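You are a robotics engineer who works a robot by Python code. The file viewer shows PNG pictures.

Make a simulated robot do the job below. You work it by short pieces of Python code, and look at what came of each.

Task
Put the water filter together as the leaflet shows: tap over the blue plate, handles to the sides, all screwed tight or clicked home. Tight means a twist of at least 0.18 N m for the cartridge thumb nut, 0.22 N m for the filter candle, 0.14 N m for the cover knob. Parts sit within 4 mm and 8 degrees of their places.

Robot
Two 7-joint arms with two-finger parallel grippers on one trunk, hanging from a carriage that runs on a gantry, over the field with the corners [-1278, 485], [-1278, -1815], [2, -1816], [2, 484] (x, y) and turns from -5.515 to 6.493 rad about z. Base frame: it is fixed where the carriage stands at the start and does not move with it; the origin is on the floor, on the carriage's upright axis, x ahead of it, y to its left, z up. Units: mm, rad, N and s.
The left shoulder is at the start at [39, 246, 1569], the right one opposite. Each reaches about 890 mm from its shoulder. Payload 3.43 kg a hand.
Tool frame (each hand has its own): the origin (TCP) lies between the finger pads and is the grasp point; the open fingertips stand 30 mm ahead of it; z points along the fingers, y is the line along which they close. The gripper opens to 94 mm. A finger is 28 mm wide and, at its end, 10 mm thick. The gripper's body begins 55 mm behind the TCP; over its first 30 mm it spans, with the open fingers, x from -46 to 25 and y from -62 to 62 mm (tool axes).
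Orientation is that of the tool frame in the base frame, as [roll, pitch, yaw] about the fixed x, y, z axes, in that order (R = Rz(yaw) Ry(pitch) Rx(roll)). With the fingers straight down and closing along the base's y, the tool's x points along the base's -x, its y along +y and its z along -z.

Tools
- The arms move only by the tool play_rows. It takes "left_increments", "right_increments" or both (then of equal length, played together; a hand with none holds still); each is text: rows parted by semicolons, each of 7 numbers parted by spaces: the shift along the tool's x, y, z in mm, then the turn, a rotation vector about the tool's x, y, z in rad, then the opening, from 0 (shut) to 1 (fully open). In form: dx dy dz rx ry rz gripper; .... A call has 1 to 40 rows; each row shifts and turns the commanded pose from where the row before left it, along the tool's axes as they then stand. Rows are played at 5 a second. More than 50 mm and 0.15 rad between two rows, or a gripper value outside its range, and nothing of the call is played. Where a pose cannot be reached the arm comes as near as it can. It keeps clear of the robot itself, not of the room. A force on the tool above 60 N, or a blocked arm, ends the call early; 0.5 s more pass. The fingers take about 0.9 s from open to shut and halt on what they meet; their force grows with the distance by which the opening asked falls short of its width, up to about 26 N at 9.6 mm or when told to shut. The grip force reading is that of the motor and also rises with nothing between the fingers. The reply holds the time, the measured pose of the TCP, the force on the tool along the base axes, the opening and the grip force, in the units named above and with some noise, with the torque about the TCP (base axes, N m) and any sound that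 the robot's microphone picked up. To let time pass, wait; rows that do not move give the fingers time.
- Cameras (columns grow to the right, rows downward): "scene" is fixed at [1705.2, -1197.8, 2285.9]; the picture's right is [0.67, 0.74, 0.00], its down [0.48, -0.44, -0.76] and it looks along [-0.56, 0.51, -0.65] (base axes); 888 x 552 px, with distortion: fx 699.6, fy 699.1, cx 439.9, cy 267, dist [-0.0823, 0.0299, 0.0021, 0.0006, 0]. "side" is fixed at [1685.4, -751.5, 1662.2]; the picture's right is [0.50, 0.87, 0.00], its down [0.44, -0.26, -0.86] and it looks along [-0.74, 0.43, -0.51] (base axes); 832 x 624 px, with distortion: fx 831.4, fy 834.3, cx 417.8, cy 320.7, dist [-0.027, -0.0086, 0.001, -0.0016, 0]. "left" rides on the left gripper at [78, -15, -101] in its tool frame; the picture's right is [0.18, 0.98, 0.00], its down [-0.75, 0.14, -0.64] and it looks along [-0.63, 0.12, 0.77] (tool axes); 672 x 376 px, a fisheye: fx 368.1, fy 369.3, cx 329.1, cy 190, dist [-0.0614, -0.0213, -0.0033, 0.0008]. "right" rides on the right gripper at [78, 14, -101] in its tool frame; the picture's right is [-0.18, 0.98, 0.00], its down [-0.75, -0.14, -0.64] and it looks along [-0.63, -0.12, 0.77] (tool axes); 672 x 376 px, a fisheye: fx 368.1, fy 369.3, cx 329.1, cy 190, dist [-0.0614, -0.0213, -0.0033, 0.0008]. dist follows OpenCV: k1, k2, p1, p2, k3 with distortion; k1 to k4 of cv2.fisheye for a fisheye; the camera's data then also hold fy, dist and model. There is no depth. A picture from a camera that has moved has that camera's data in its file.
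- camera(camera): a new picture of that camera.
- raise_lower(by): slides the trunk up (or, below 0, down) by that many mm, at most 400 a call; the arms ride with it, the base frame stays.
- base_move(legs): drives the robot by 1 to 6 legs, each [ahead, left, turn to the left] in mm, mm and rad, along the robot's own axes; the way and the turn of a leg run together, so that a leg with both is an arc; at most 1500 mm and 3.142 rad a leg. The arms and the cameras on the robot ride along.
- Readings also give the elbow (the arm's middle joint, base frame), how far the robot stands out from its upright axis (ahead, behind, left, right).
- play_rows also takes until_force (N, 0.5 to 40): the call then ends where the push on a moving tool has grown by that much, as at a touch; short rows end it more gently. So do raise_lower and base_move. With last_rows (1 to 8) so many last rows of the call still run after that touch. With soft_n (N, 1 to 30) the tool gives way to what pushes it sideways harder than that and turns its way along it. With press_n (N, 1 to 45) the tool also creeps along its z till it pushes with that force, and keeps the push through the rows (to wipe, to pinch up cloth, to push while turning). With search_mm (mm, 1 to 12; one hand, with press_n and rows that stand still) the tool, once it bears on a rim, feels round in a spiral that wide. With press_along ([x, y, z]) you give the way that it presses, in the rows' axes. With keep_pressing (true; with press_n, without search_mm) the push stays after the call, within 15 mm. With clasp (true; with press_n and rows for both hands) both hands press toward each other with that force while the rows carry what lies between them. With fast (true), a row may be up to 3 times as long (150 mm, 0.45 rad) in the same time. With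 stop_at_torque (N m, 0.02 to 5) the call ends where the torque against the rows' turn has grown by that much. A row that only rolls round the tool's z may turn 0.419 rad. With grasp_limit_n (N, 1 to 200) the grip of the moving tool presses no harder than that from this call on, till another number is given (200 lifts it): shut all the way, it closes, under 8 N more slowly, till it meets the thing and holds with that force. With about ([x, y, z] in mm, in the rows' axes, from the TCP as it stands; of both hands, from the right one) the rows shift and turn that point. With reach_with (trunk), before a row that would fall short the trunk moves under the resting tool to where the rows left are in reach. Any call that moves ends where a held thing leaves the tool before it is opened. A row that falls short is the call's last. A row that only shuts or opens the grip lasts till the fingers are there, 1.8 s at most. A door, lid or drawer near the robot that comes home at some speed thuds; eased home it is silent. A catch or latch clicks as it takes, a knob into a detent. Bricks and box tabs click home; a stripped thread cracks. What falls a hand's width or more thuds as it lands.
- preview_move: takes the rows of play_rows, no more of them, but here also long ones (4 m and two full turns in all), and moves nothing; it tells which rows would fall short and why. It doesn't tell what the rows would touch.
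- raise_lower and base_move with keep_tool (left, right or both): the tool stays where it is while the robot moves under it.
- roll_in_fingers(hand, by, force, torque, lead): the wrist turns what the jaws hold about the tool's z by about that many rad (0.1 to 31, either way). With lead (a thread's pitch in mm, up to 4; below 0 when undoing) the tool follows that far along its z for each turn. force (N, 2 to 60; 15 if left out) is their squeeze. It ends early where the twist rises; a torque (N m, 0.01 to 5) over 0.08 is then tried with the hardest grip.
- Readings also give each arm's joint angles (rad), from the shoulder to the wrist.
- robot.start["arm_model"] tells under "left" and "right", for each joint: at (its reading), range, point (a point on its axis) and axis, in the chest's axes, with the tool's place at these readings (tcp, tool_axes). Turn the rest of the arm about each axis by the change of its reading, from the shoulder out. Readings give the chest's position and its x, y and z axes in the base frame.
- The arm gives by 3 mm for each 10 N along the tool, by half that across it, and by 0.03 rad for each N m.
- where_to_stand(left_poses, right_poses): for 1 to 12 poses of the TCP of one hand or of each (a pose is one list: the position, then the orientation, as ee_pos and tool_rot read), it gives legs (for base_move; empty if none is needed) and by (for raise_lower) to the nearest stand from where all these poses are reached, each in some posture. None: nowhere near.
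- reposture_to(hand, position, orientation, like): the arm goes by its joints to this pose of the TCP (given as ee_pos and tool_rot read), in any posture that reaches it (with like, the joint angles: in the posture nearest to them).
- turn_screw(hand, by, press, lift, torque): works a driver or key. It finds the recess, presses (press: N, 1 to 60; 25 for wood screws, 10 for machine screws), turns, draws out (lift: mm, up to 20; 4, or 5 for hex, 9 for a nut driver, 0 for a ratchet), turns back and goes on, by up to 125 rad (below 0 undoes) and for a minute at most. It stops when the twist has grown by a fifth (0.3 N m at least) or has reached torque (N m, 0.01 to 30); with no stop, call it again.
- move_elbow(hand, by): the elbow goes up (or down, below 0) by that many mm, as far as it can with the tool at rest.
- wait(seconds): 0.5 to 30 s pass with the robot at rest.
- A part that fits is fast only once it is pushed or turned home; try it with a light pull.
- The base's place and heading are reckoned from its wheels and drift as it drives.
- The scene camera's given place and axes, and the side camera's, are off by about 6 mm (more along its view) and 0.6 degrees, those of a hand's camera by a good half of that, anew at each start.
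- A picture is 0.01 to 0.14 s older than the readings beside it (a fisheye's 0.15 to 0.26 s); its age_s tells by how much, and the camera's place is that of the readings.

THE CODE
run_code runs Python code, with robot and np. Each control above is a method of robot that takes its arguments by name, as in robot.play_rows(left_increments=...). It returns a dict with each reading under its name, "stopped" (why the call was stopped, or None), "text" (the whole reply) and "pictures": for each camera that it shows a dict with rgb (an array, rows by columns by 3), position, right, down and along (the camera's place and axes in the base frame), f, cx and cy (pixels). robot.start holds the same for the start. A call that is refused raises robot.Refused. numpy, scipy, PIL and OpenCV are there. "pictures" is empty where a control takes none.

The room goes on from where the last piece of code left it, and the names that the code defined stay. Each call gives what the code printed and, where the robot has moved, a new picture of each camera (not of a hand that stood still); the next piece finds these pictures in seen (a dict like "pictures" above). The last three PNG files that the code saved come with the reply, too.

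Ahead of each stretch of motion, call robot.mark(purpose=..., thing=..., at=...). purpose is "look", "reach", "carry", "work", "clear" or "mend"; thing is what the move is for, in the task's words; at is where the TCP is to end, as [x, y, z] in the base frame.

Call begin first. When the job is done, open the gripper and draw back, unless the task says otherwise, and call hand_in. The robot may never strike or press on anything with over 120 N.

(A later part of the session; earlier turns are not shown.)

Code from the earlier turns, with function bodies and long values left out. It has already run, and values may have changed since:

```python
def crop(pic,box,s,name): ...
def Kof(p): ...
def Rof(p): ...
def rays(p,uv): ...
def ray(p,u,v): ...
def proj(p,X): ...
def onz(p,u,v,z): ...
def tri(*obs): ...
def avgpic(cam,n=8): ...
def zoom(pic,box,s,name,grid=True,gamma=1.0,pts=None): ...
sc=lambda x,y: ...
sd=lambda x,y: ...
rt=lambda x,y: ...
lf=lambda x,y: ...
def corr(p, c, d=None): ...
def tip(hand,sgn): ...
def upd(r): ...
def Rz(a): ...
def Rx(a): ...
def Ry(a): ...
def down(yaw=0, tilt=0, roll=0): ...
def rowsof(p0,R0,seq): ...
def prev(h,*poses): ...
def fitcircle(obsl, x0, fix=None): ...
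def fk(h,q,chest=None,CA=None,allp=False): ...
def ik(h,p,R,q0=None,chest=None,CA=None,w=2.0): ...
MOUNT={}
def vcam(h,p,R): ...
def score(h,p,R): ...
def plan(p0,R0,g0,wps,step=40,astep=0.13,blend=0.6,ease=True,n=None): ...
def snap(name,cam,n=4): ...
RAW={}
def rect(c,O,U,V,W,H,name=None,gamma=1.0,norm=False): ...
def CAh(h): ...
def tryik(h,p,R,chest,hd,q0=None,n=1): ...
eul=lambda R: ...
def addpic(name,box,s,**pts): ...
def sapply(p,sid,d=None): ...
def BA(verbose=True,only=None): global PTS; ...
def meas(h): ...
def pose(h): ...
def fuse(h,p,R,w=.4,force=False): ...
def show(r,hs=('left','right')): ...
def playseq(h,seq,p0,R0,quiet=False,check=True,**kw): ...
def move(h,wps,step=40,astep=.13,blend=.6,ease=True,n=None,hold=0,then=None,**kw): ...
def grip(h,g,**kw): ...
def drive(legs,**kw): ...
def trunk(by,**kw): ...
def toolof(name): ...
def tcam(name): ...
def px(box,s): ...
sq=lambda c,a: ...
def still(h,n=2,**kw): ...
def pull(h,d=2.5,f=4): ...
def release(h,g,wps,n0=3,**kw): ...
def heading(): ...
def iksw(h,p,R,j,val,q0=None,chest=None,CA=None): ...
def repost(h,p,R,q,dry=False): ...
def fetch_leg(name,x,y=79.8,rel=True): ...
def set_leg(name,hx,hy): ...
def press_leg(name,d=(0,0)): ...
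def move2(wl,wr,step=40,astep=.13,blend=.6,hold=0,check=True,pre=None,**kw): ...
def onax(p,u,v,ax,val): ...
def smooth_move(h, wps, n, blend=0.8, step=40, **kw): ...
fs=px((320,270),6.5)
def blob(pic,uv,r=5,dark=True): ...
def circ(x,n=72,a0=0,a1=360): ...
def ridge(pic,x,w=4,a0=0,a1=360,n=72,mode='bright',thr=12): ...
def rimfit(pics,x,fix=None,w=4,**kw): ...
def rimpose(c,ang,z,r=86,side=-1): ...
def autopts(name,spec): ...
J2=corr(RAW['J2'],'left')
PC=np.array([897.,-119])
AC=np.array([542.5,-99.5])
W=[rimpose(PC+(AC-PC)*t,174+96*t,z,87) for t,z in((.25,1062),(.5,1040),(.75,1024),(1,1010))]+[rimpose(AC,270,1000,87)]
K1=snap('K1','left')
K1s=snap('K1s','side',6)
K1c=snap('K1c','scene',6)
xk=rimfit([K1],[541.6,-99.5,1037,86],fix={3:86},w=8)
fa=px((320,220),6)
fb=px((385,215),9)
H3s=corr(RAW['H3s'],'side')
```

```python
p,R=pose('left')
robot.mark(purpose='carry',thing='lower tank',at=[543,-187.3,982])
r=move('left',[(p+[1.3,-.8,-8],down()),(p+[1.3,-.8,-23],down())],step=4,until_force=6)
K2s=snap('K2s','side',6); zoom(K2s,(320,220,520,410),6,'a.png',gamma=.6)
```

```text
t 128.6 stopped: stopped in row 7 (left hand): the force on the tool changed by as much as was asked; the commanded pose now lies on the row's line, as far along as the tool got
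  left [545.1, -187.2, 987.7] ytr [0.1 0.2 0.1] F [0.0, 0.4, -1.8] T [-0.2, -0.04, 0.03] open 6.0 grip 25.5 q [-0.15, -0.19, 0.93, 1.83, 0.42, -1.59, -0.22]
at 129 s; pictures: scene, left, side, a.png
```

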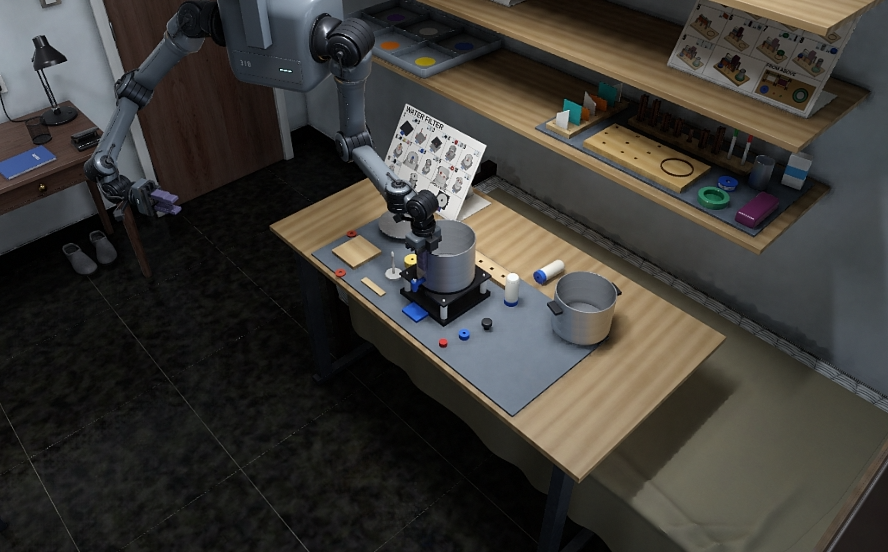

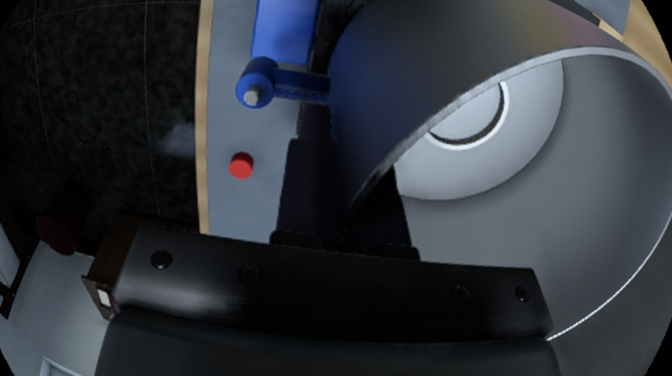

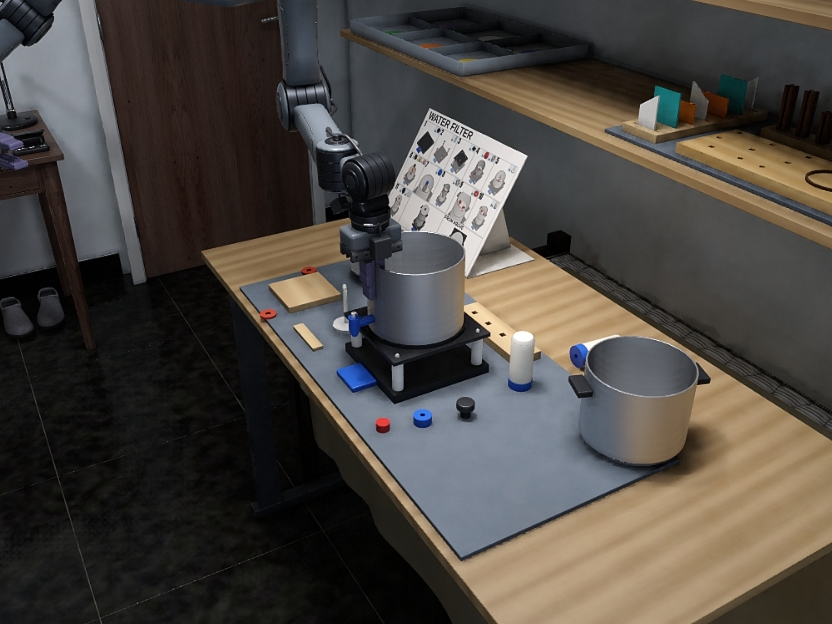

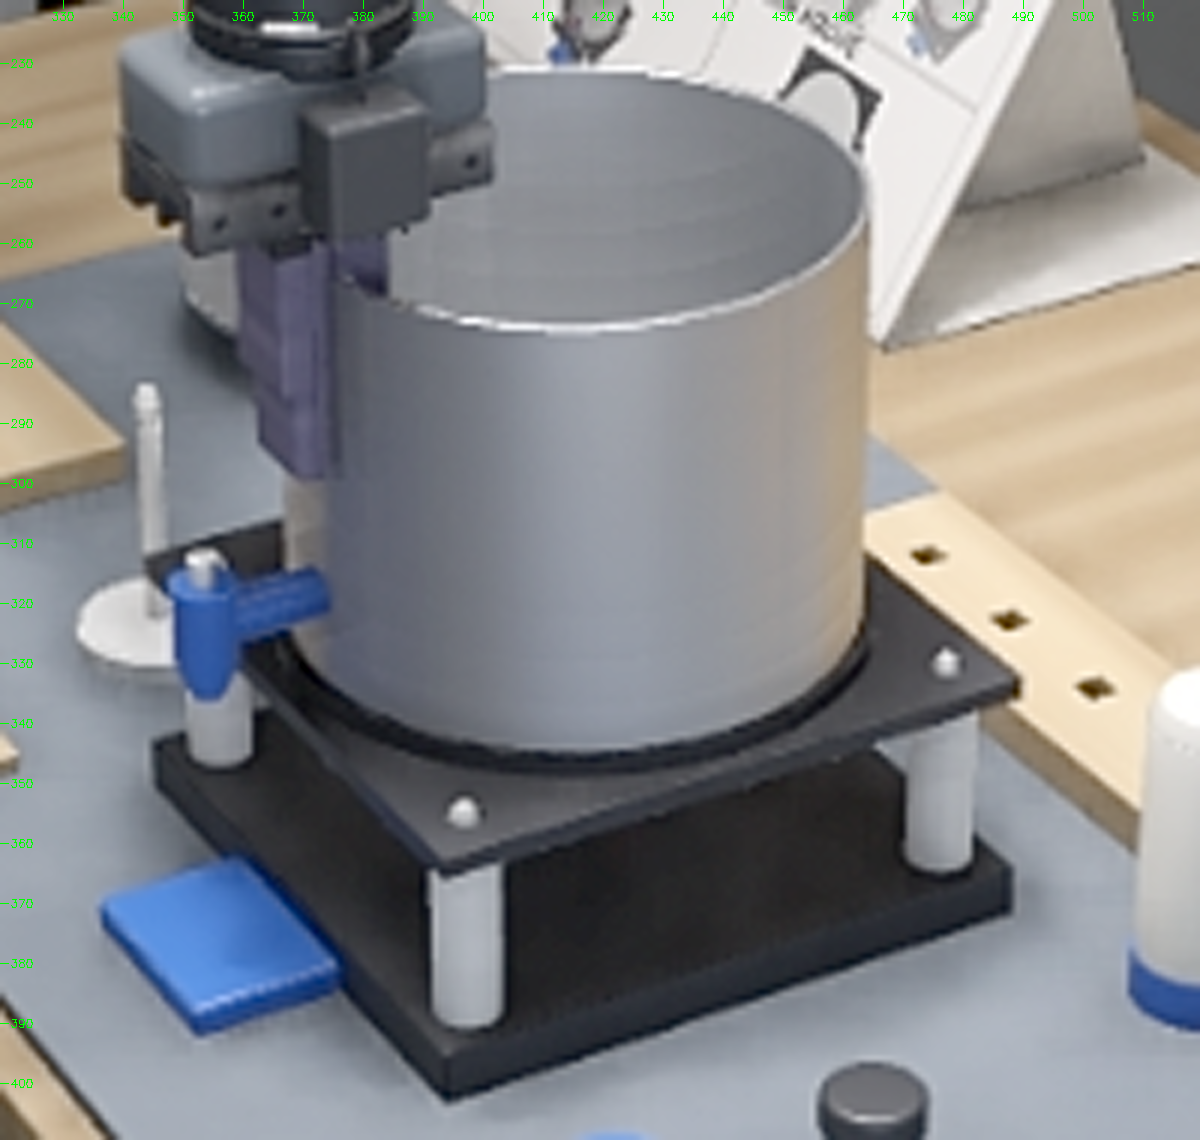

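```python
p,R=pose('left')
r=move('left',[(p+[0,0,-2.2],R)],n=2,ease=False,hold=3)
print(r['left_wrist_torque'])
K3=snap('K3','left'); print(toolof('K3')[0],toolof('J3')[0],toolof('K1')[0])
zoom(K3,(240,0,400,120),7,'a.png',gamma=.4); zoom(K1,(240,0,400,120),7,'b.png',gamma=.4)
```

```text
t 129.7 stopped: None
  left [545.2, -186.7, 987.5] ytr [0.1 0.4 0.1] F [-1.6, -1.0, 3.5] T [-0.24, -0.13, -0.01] open 6.0 grip 26.4 q [-0.15, -0.19, 0.93, 1.83, 0.42, -1.58, -0.22]
  > left_mean force: [-1.89, -0.35, 2.52]
  > right_mean force: [-0.05, 0.03, 0.39]
[-0.24, -0.13, -0.01]
[ 545.9 -187.1  987.9] [ 812.  -109.2  893.9] [ 541.9 -184.9  999.4]
at 130 s; pictures: scene, side, a.png, b.png
```

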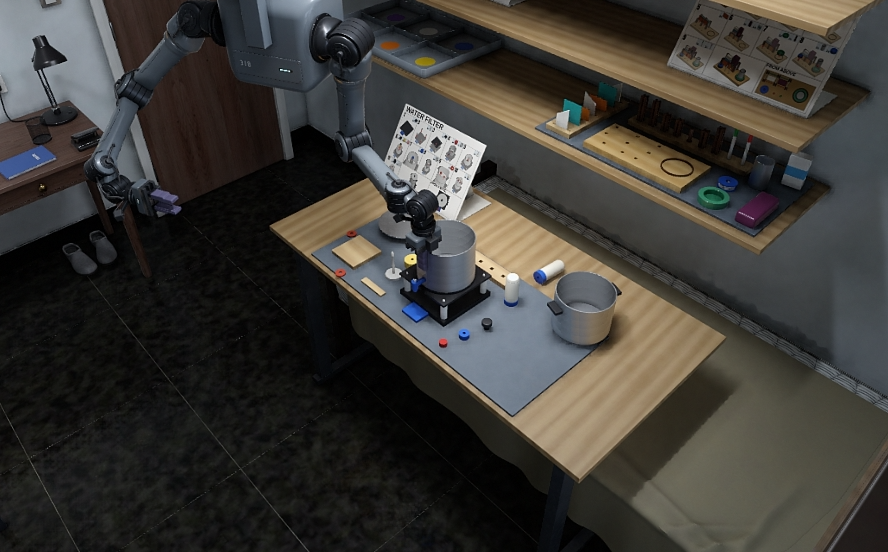

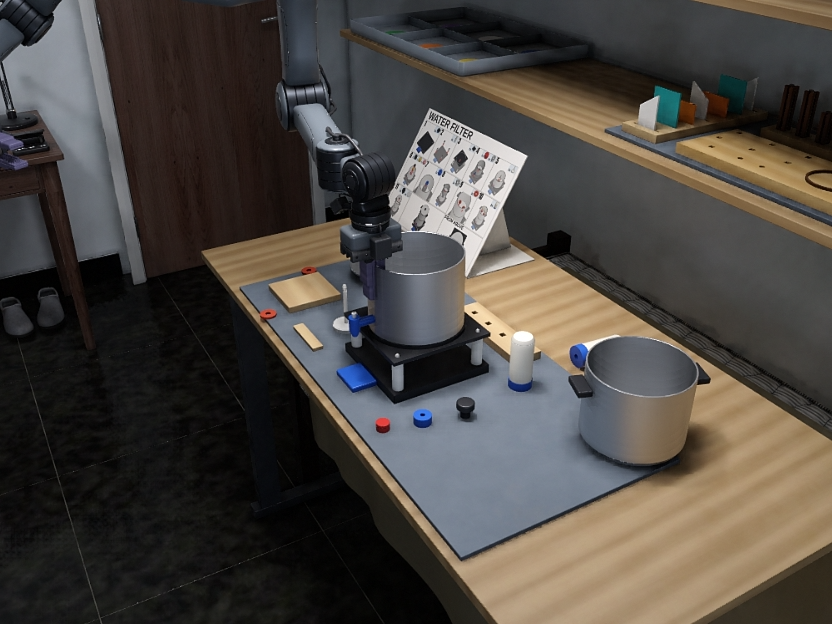

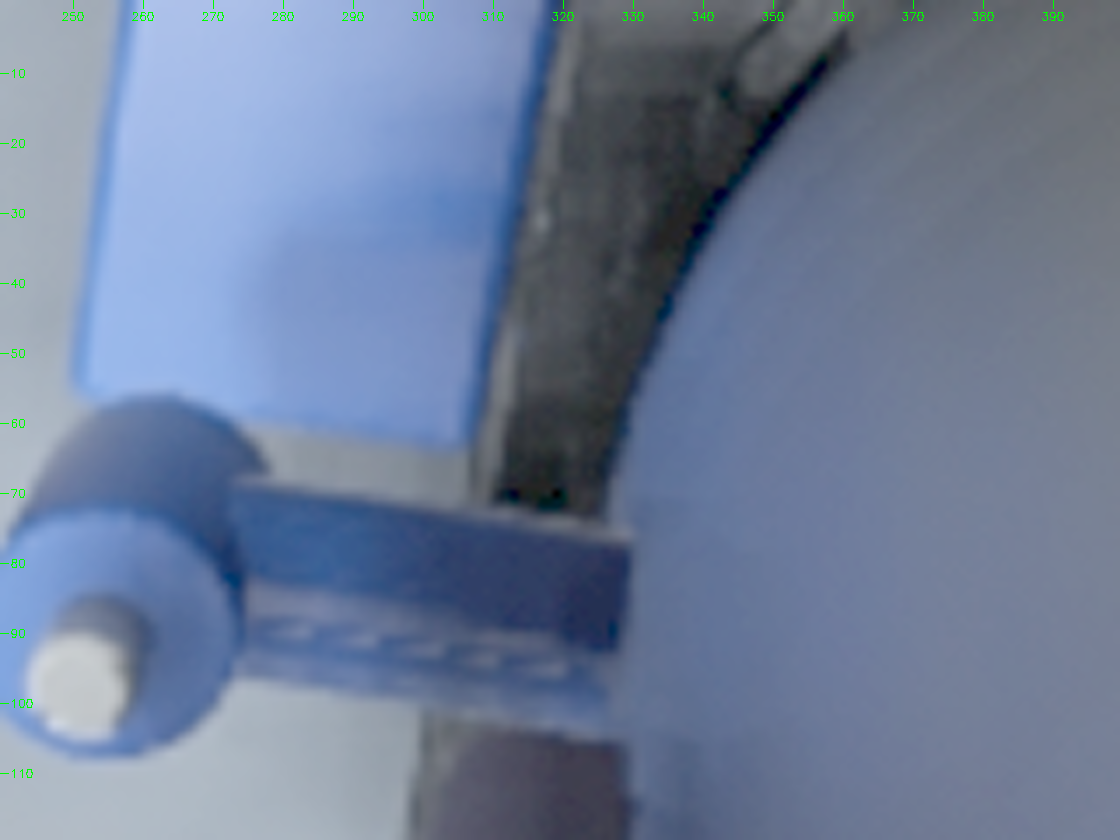

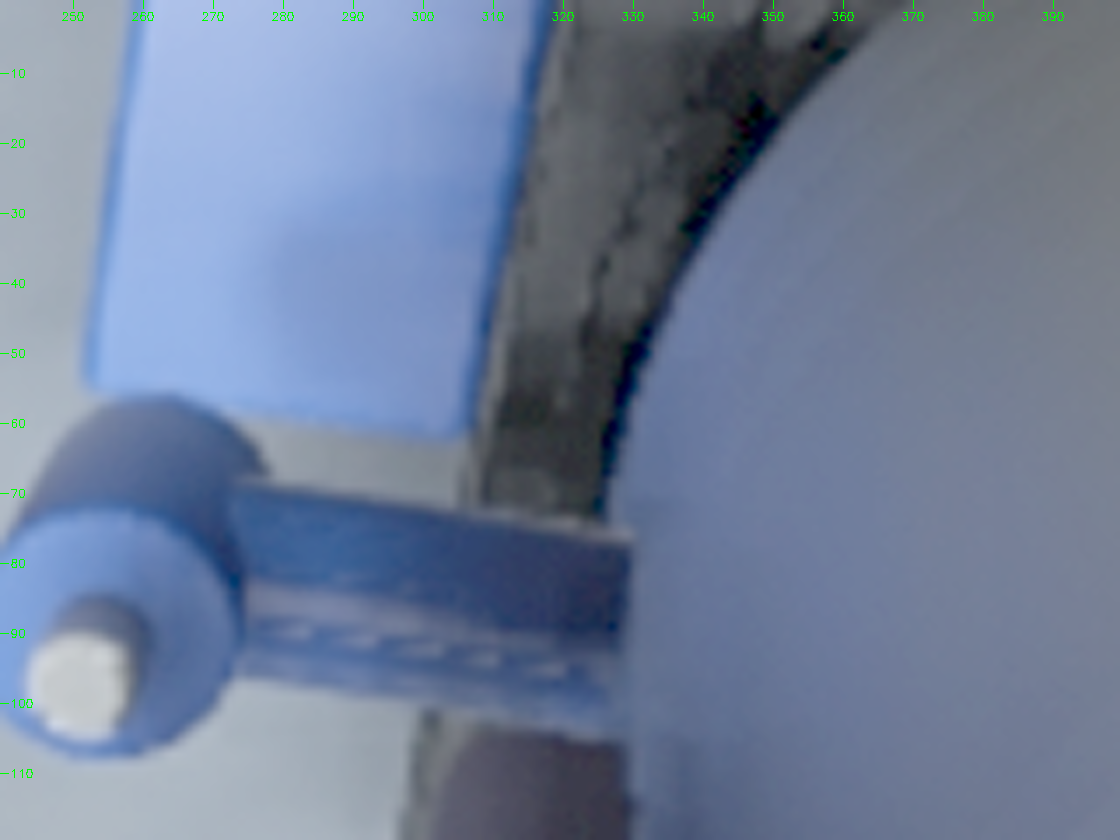

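```python
p,R=pose('left'); print(p)
r=move('left',[(p+[-2.4,2.2,3.2],R)],n=2,ease=False,quiet=True)
p,R=pose('left')
r=move('left',[(p+[0,0,-12],R)],step=2.5,hold=1,until_force=7)
K2s=snap('K2s','side',6); zoom(K2s,(320,220,520,410),6,'a.png',gamma=.6)
```

```text
[ 545.1 -187.   986.3]
t 132.4 stopped: stopped in row 7 (left hand): the force on the tool changed by as much as was asked; the commanded pose now lies on the row's line, as far along as the tool got
  left [542.2, -185.6, 980.8] ytr [0.1 0.2 0.1] F [-0.3, -0.6, -2.0] T [-0.31, -0.04, -0.02] open 6.0 grip 25.4 q [-0.14, -0.2, 0.94, 1.82, 0.42, -1.57, -0.23]
at 132 s; pictures: scene, left, side, a.png
```

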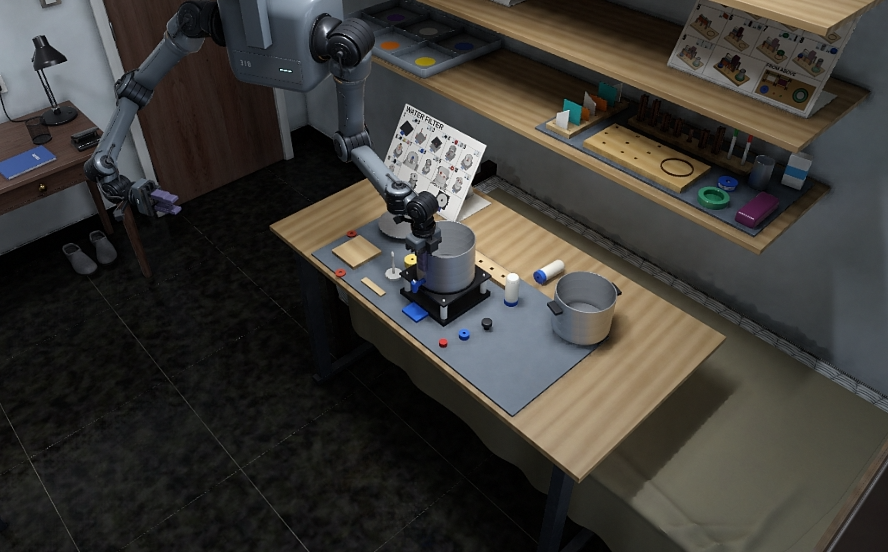

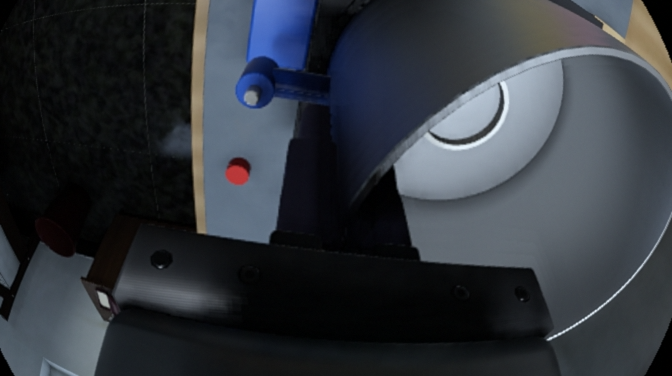

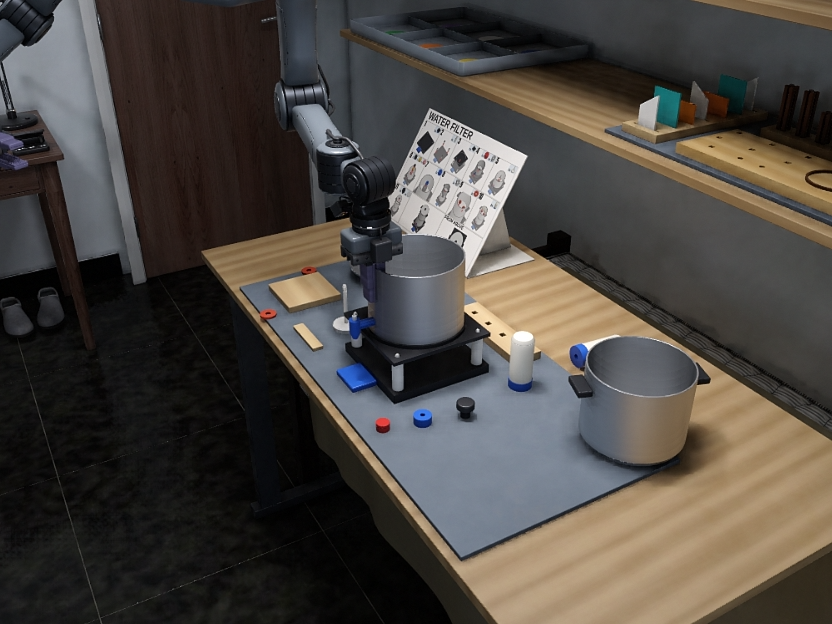

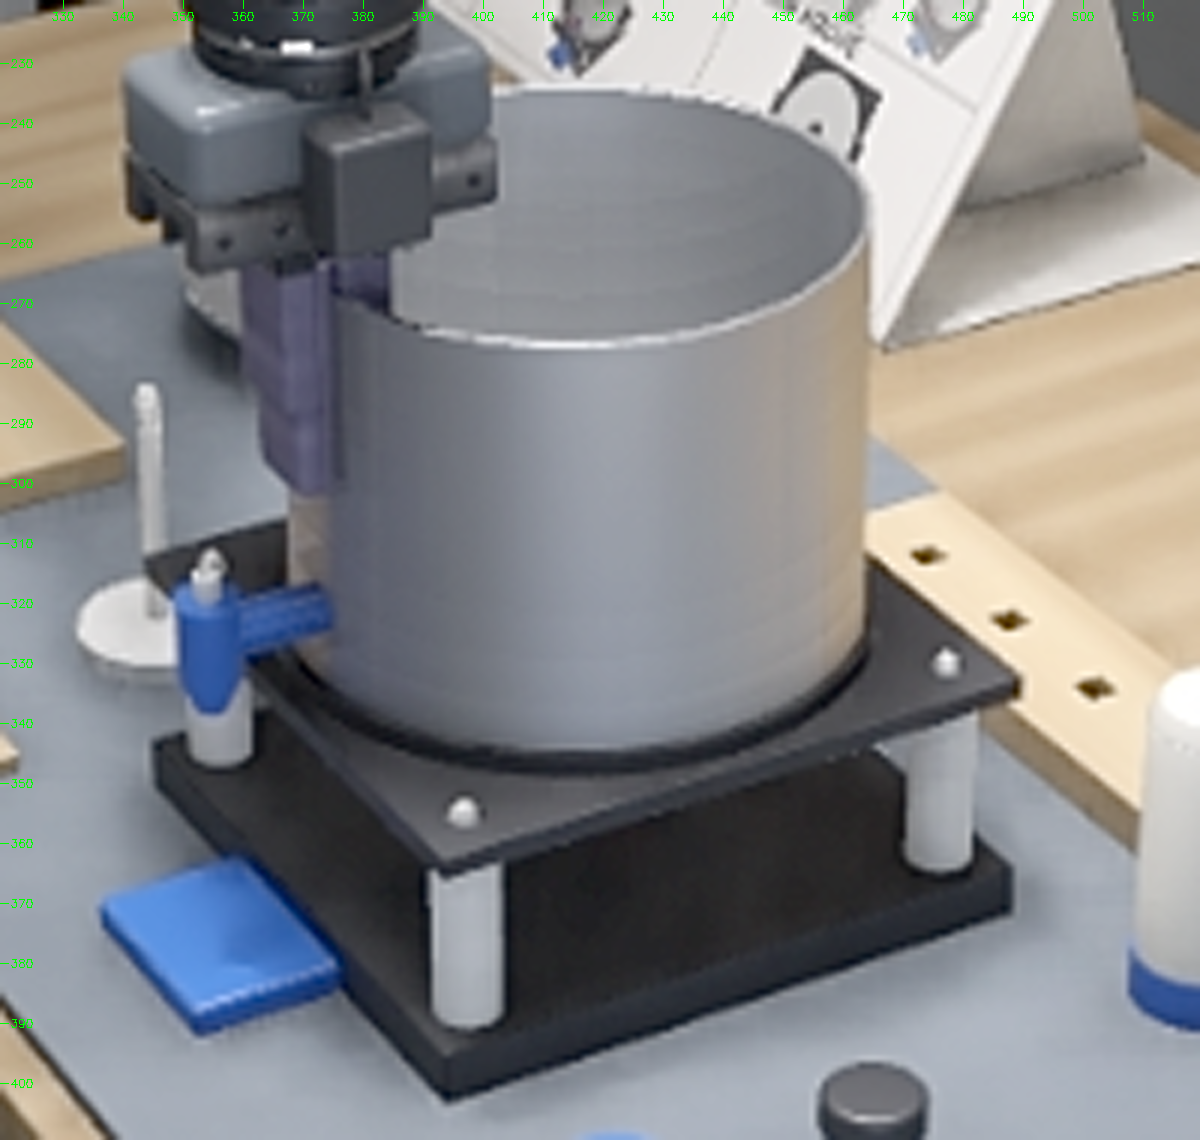

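```python
def boxpts(x0,x1,y0,y1,z0,z1,d=6):
    g=np.stack(np.meshgrid(*[np.linspace(a,b,max(2,int(abs(b-a)/d)+2)) for a,b in((x0,x1),(y0,y1),(z0,z1))],indexing='ij'),-1)
    m=np.zeros(g.shape[:3],bool); m[[0,-1]]=1;m[:,[0,-1]]=1;m[:,:,[0,-1]]=1
    return g[m]
def cylpts(r,z0,z1):
    a=np.linspace(0,2*np.pi,36,endpoint=False); return np.array([[r*np.cos(t),r*np.sin(t),z] for t in a for z in np.arange(z0,z1+1,6)])
def handpts(o,h='left'):
    s=-15 if h=='left' else 14; D={}
    D['tips']=np.vstack([boxpts(-14,14,k*o/2,k*(o/2+10),0,30) for k in(-1,1)])
    D['fing']=np.vstack([boxpts(-15,15,k*o/2,k*(o/2+18),-55,0) for k in(-1,1)])
    D['body']=boxpts(-25,25,-max(53,o/2+15),max(53,o/2+15),-105,-55)
    D['box']=boxpts(-46,-25,-17,17,-105,-55)
    D['wrist']=np.vstack([cylpts(34,-150,-105),cylpts(50,-230,-150)])
    cam=boxpts(-14,14,-14,14,-26,2)@MOUNT[h][1]+[78,s,-101]
    D['cam']=np.vstack([cam,boxpts(30,85,s-8,s+8,-135,-115)])
    return D
def potclear(p,R,o,c,zrim,zfloor,h='left',ri=84,ro=88):
    out={}
    for k,X in handpts(o,h).items():
        W=X@R.T+p; rr=np.hypot(W[:,0]-c[0],W[:,1]-c[1])
        dr=np.maximum(np.maximum(ri-rr,rr-ro),0); dz=np.maximum(W[:,2]-zrim,0); d=np.hypot(dr,dz)
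        ins=(rr<ri); d=np.where(ins,np.minimum(d,W[:,2]-zfloor),d)
        below=W[:,2]<zrim
        if (below&(rr<ri)).any() and (below&(rr>ro)).any(): d=-np.minimum(rr[below].max()-ri,ro-rr[below].min())*np.ones(1)
        out[k]=round(float(d.min()),1)
    return out
def tiltpose(obj,yaw,tilt,zt):
    R=down(yaw,tilt); return np.array(obj,float)-R@[0,0,zt],R
for yaw,t in((90,15),(90,20),(90,25),(70,25),(60,30)):
    p,R=tiltpose([542,-226,928],yaw,t,23); print(yaw,t,p,potclear(p,R,23,AC,1016.5,880))
p,R=pose('left')
kp,kR=tiltpose([692.8,-249.8,796.5],20,20,23); print(kp,(handpts(40)['tips']@kR.T+kp)[:,2].min())
tp_,tR=tiltpose([542,-226,945],90,22,23)
prev('left',(p+[0,0,75],down(0,8)),((660,-260,1040),down(10,20)),(kp+[0,0,50],kR),(kp,kR),(kp+[0,0,80],kR),((600,-290,980),down(70,20)),(tp_,tR),(tp_-[0,0,25],tR))
```

```text
90 15 [ 542.  -232.   950.2] {'tips': 23.7, 'fing': 30.5, 'body': 34.5, 'box': 14.3, 'wrist': 61.3, 'cam': 109.7}
90 20 [ 542.  -233.9  949.6] {'tips': 23.5, 'fing': 32.8, 'body': 41.7, 'box': 22.0, 'wrist': 69.1, 'cam': 118.1}
90 25 [ 542.  -235.7  948.8] {'tips': 23.4, 'fing': 35.1, 'body': 48.8, 'box': 29.8, 'wrist': 77.2, 'cam': 126.4}
70 25 [ 538.7 -235.1  948.8] {'tips': 17.6, 'fing': 27.9, 'body': 41.4, 'box': 25.3, 'wrist': 74.9, 'cam': 124.8}
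60 30 [ 536.2 -236.   947.9] {'tips': 14.8, 'fing': 25.3, 'body': 39.5, 'box': 30.3, 'wrist': 79.3, 'cam': 129.4}
[ 685.4 -252.5  818.1] 785.1338696479393
every row is in reach
at 132 s; pictures: scene, side
```

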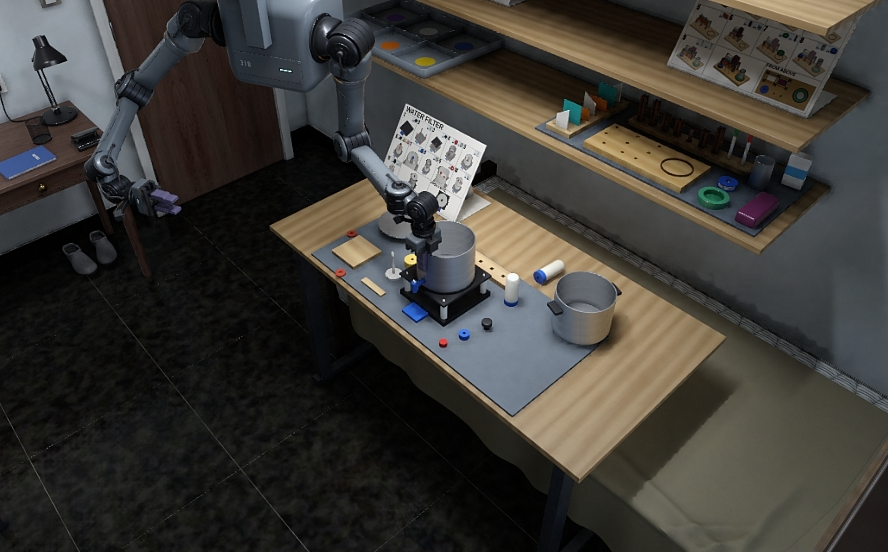

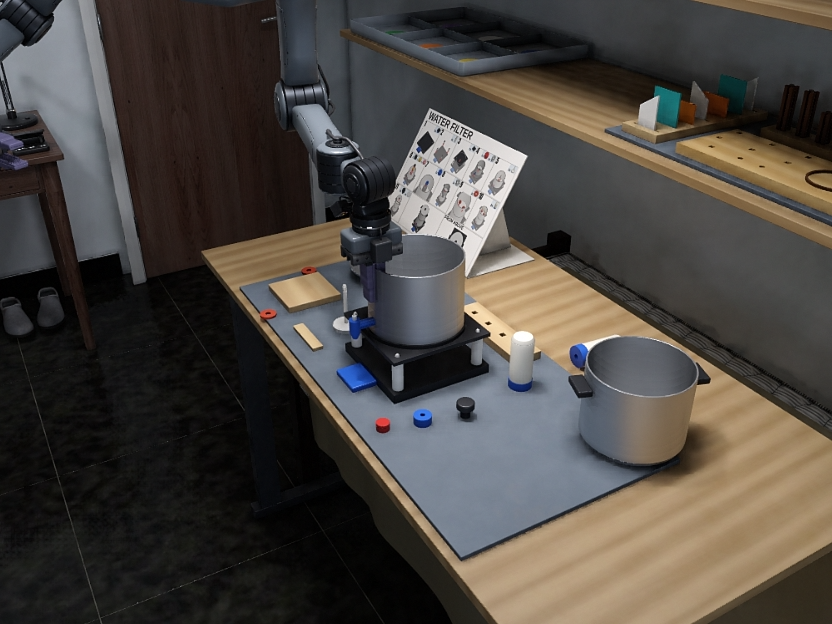

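```python
def boxclear(p,R,o,lo,hi,h='left'):
    out={}
    for k,X in handpts(o,h).items():
        W=X@R.T+p; d=np.maximum(np.maximum(np.array(lo)-W,W-np.array(hi)),0); out[k]=round(float(np.linalg.norm(d,axis=1).min()),1)
    return out
STAND=([443,-199,787],[642,0,884])
for yaw in (40,50,60):
    kp,kR=tiltpose([692.8,-249.8,797],yaw,15,25); print(yaw,kp,(handpts(40)['tips']@kR.T+kp)[:,2].min(),boxclear(kp,kR,45,*STAND))
    prev('left',(p+[0,0,75],down(0,8)),((670,-270,1040),down(30,15)),(kp+[0,0,50],kR),(kp,kR))
```

```text
40 [ 687.8 -254.   821.1] 788.5469042371193 {'tips': 39.1, 'fing': 31.1, 'body': 18.6, 'box': 55.2, 'wrist': 61.7, 'cam': 106.2}
every row is in reach
50 [ 688.6 -254.8  821.1] 788.5469042371193 {'tips': 39.1, 'fing': 31.1, 'body': 18.8, 'box': 54.6, 'wrist': 66.4, 'cam': 113.7}
every row is in reach
60 [ 689.6 -255.4  821.1] 788.5469042371193 {'tips': 37.1, 'fing': 30.8, 'body': 22.3, 'box': 52.4, 'wrist': 71.0, 'cam': 120.4}
every row is in reach
at 132 s; pictures: scene, side
```

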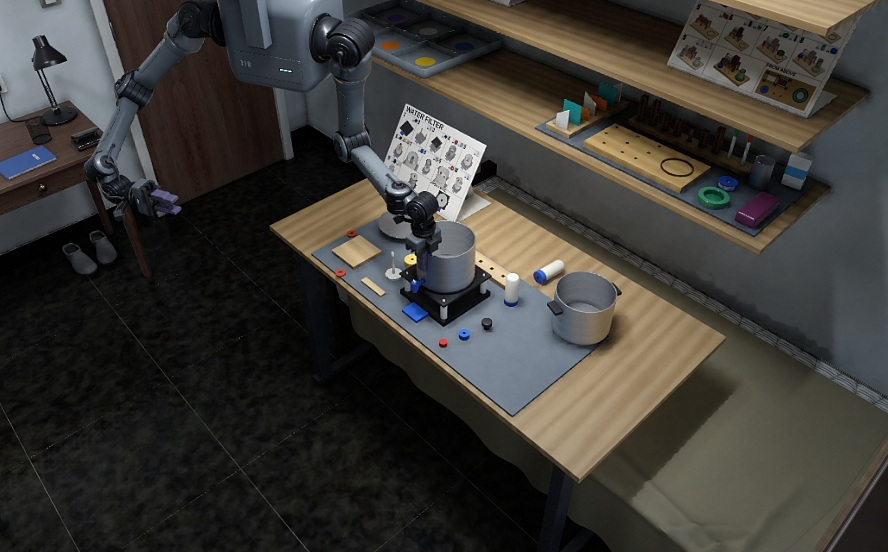

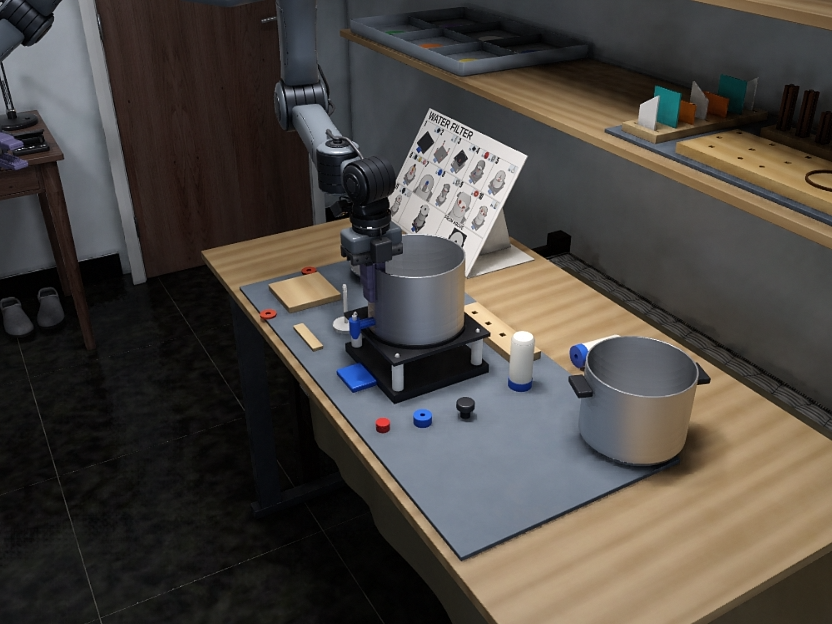

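```python
kp,kR=tiltpose([692.8,-249.8,797],60,15,25)
robot.mark(purpose='reach',thing='tap knob',at=list(map(float,kp)))
p,R=pose('left')
r=release('left',0.3,[(p+[0,0,88],down(0,8)),((690,-268,1030),down(45,15),0.5),(kp+[0,0,45],kR)],blend=.45)
L1=snap('L1','left'); L1s=snap('L1s','side',6); L1c=snap('L1c','scene',6)
zoom(L1,(230,20,430,200),5,'a.png',gamma=.7,pts=proj(L1,circ([692.8,-249.8,802.6,11.5],16)))
zoom(L1s,(320,220,520,410),6,'b.png',gamma=.6)
rimfit([L1s,L1c],[542,-99,1017,86],w=3)
```

```text
t 136.5 stopped: None
  left [691.5, -256.1, 863.6] ytr [59.7 14.8  0.3] F [-0.1, 0.0, -0.4] T [0.0, 0.01, 0.0] open 47.0 grip 0.1 q [0.28, 0.22, 0.75, 0.76, 0.56, -1.0, 0.9]
rim [ 541.5  -97.5 1013.7   87. ] n [45, 37] med 0.06
at 137 s; pictures: scene, left, side, a.png, b.png
```

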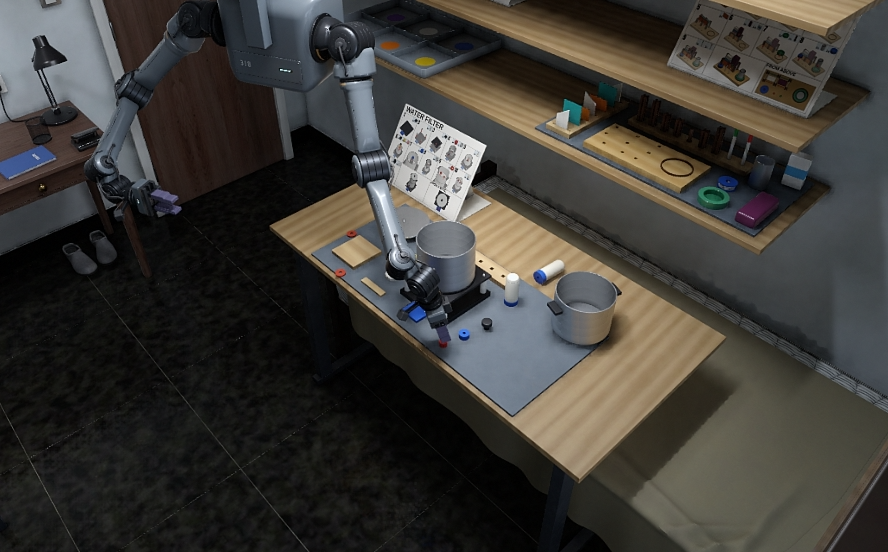

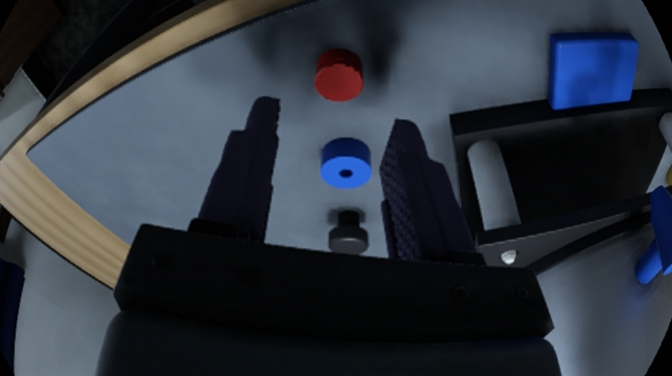

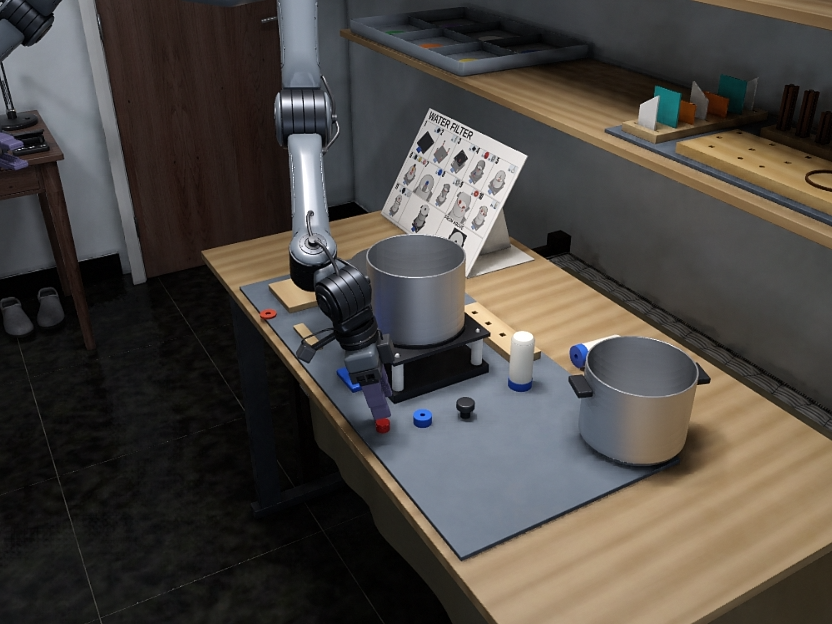

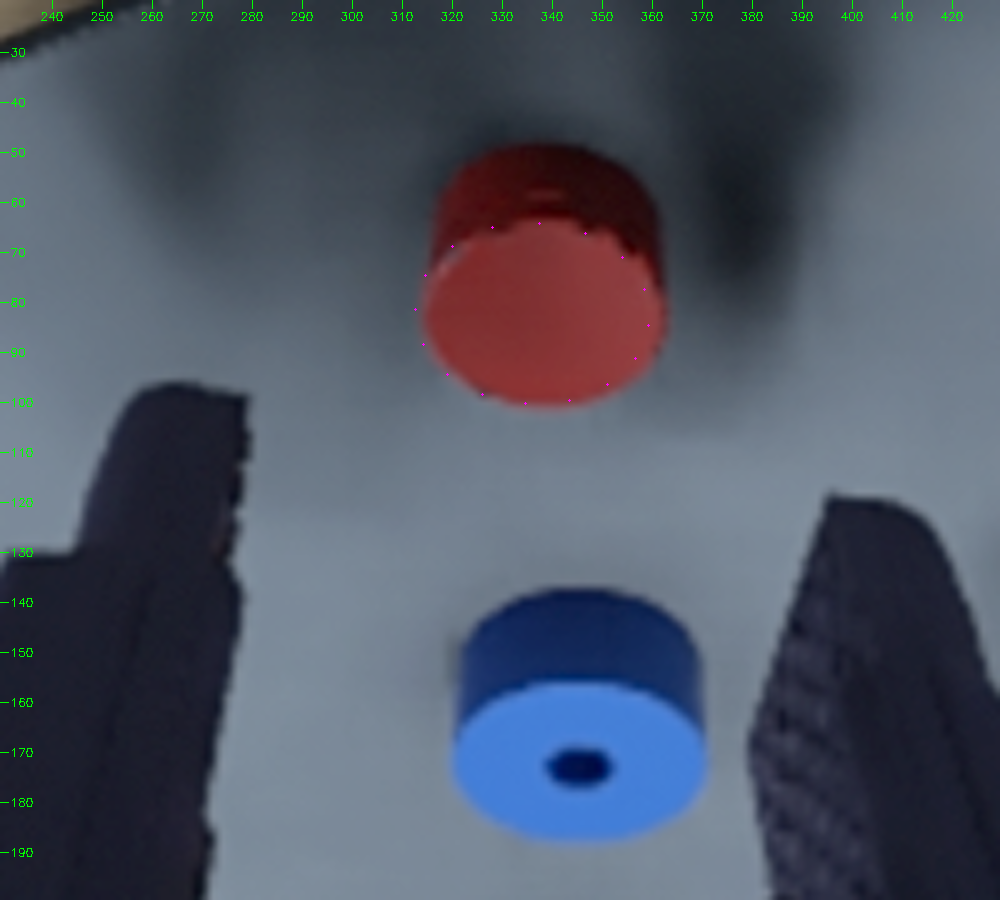

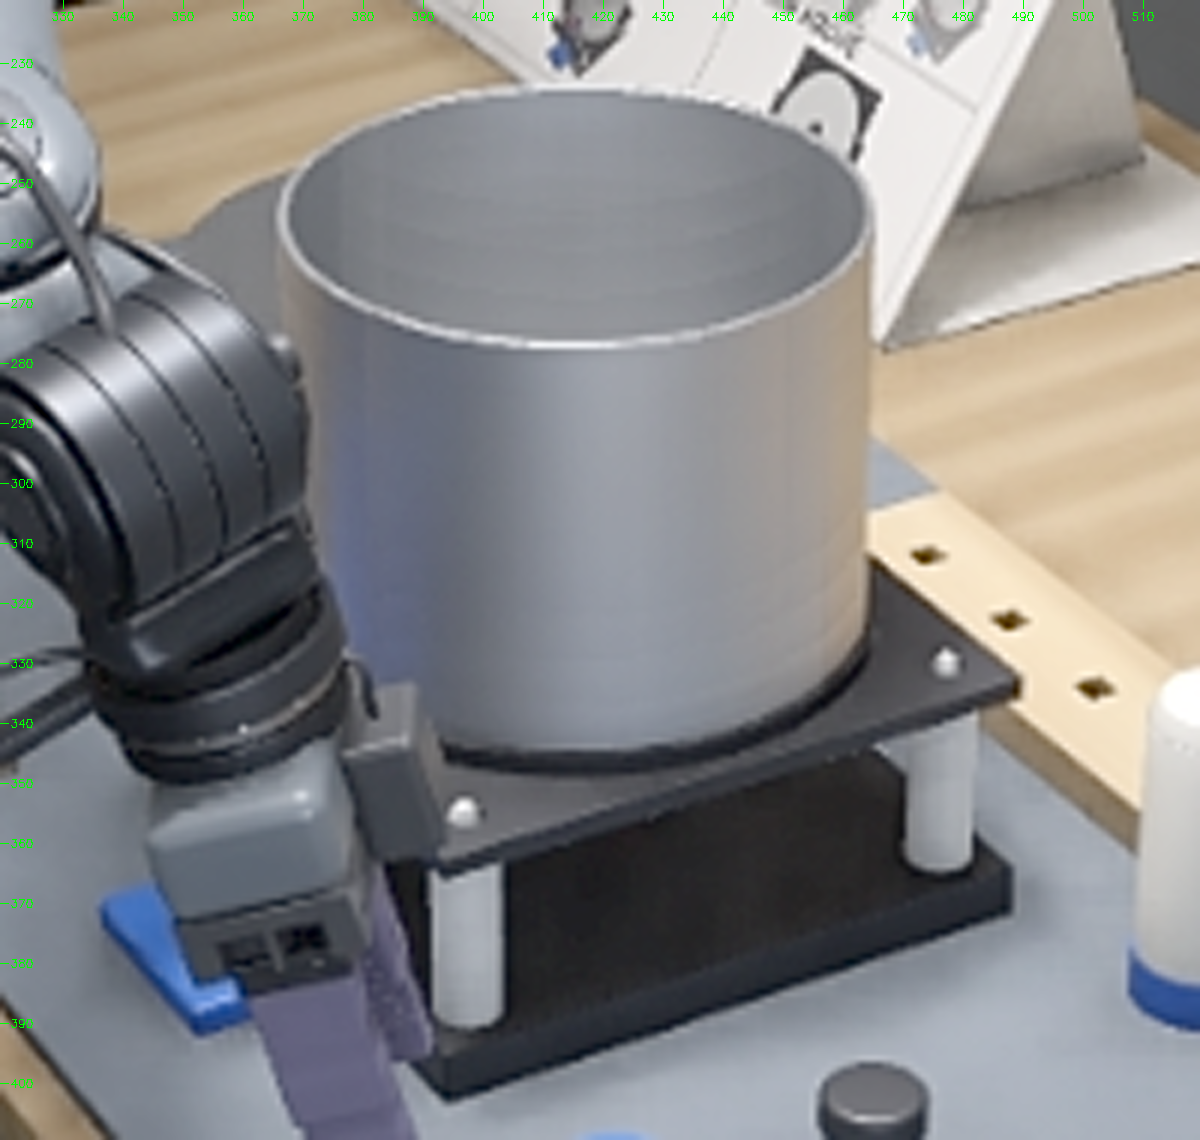

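```python
f=px((230,20),5)
print(fitcircle([(L1,[f(423,312),f(460,250),f(545,218),f(630,245),f(667,318),f(630,385),f(545,408),f(460,382)])],[692,-249,802.6,12],fix={2:802.6}),toolof('L1')[0],pose('left')[0])
r=move('left',[(kp+[0,0,15],kR,0.42),(kp,kR)],step=15,then=0.0)
L2=snap('L2','left')
assert 20<r['left_opening']<26
TAP=np.array([542.5,-225.5,928.3])
tp_,tR=tiltpose(TAP+[0,0,22],90,15,25)
robot.mark(purpose='carry',thing='tap knob',at=list(map(float,tp_-[0,0,22])))
r=move('left',[(kp+[0,-10,60],kR),((630,-290,975),down(80,15)),(tp_+[0,-8,6],tR),(tp_,tR)],blend=.5,hold=1)
L3=snap('L3','left'); L3s=snap('L3s','side',6); L3c=snap('L3c','scene',6)
zoom(L2,(270,50,410,190),6,'a.png',gamma=.6); zoom(L3,(270,10,410,190),6,'b.png',gamma=.6); zoom(L3s,(320,270,400,350),12,'c.png',gamma=.7)
```

```text
(array([ 691.5, -249.2,  802.6,   12. ]), np.float64(0.17035161222718245)) [ 690.7 -255.   865.1] [ 691.5 -256.1  863.6]
t 138.7 stopped: None
  left [688.0, -254.8, 822.8] ytr [59.9 15.2 -0.4] F [-0.1, -0.6, 0.1] T [0.0, 0.0, -0.03] open 22.8 grip 26.1 q [0.38, 0.32, 0.76, 0.39, 0.43, -0.78, 1.05]
t 141.4 stopped: None
  left [542.0, -232.2, 975.6] ytr [90.  14.8 -0. ] F [0.2, -0.2, 0.4] T [0.0, 0.0, 0.0] open 22.8 grip 26.0 q [-0.26, 0.26, 0.19, 1.62, 1.23, -1.74, 1.31]
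at 141 s; pictures: scene, left, side, a.png, b.png, c.png
```

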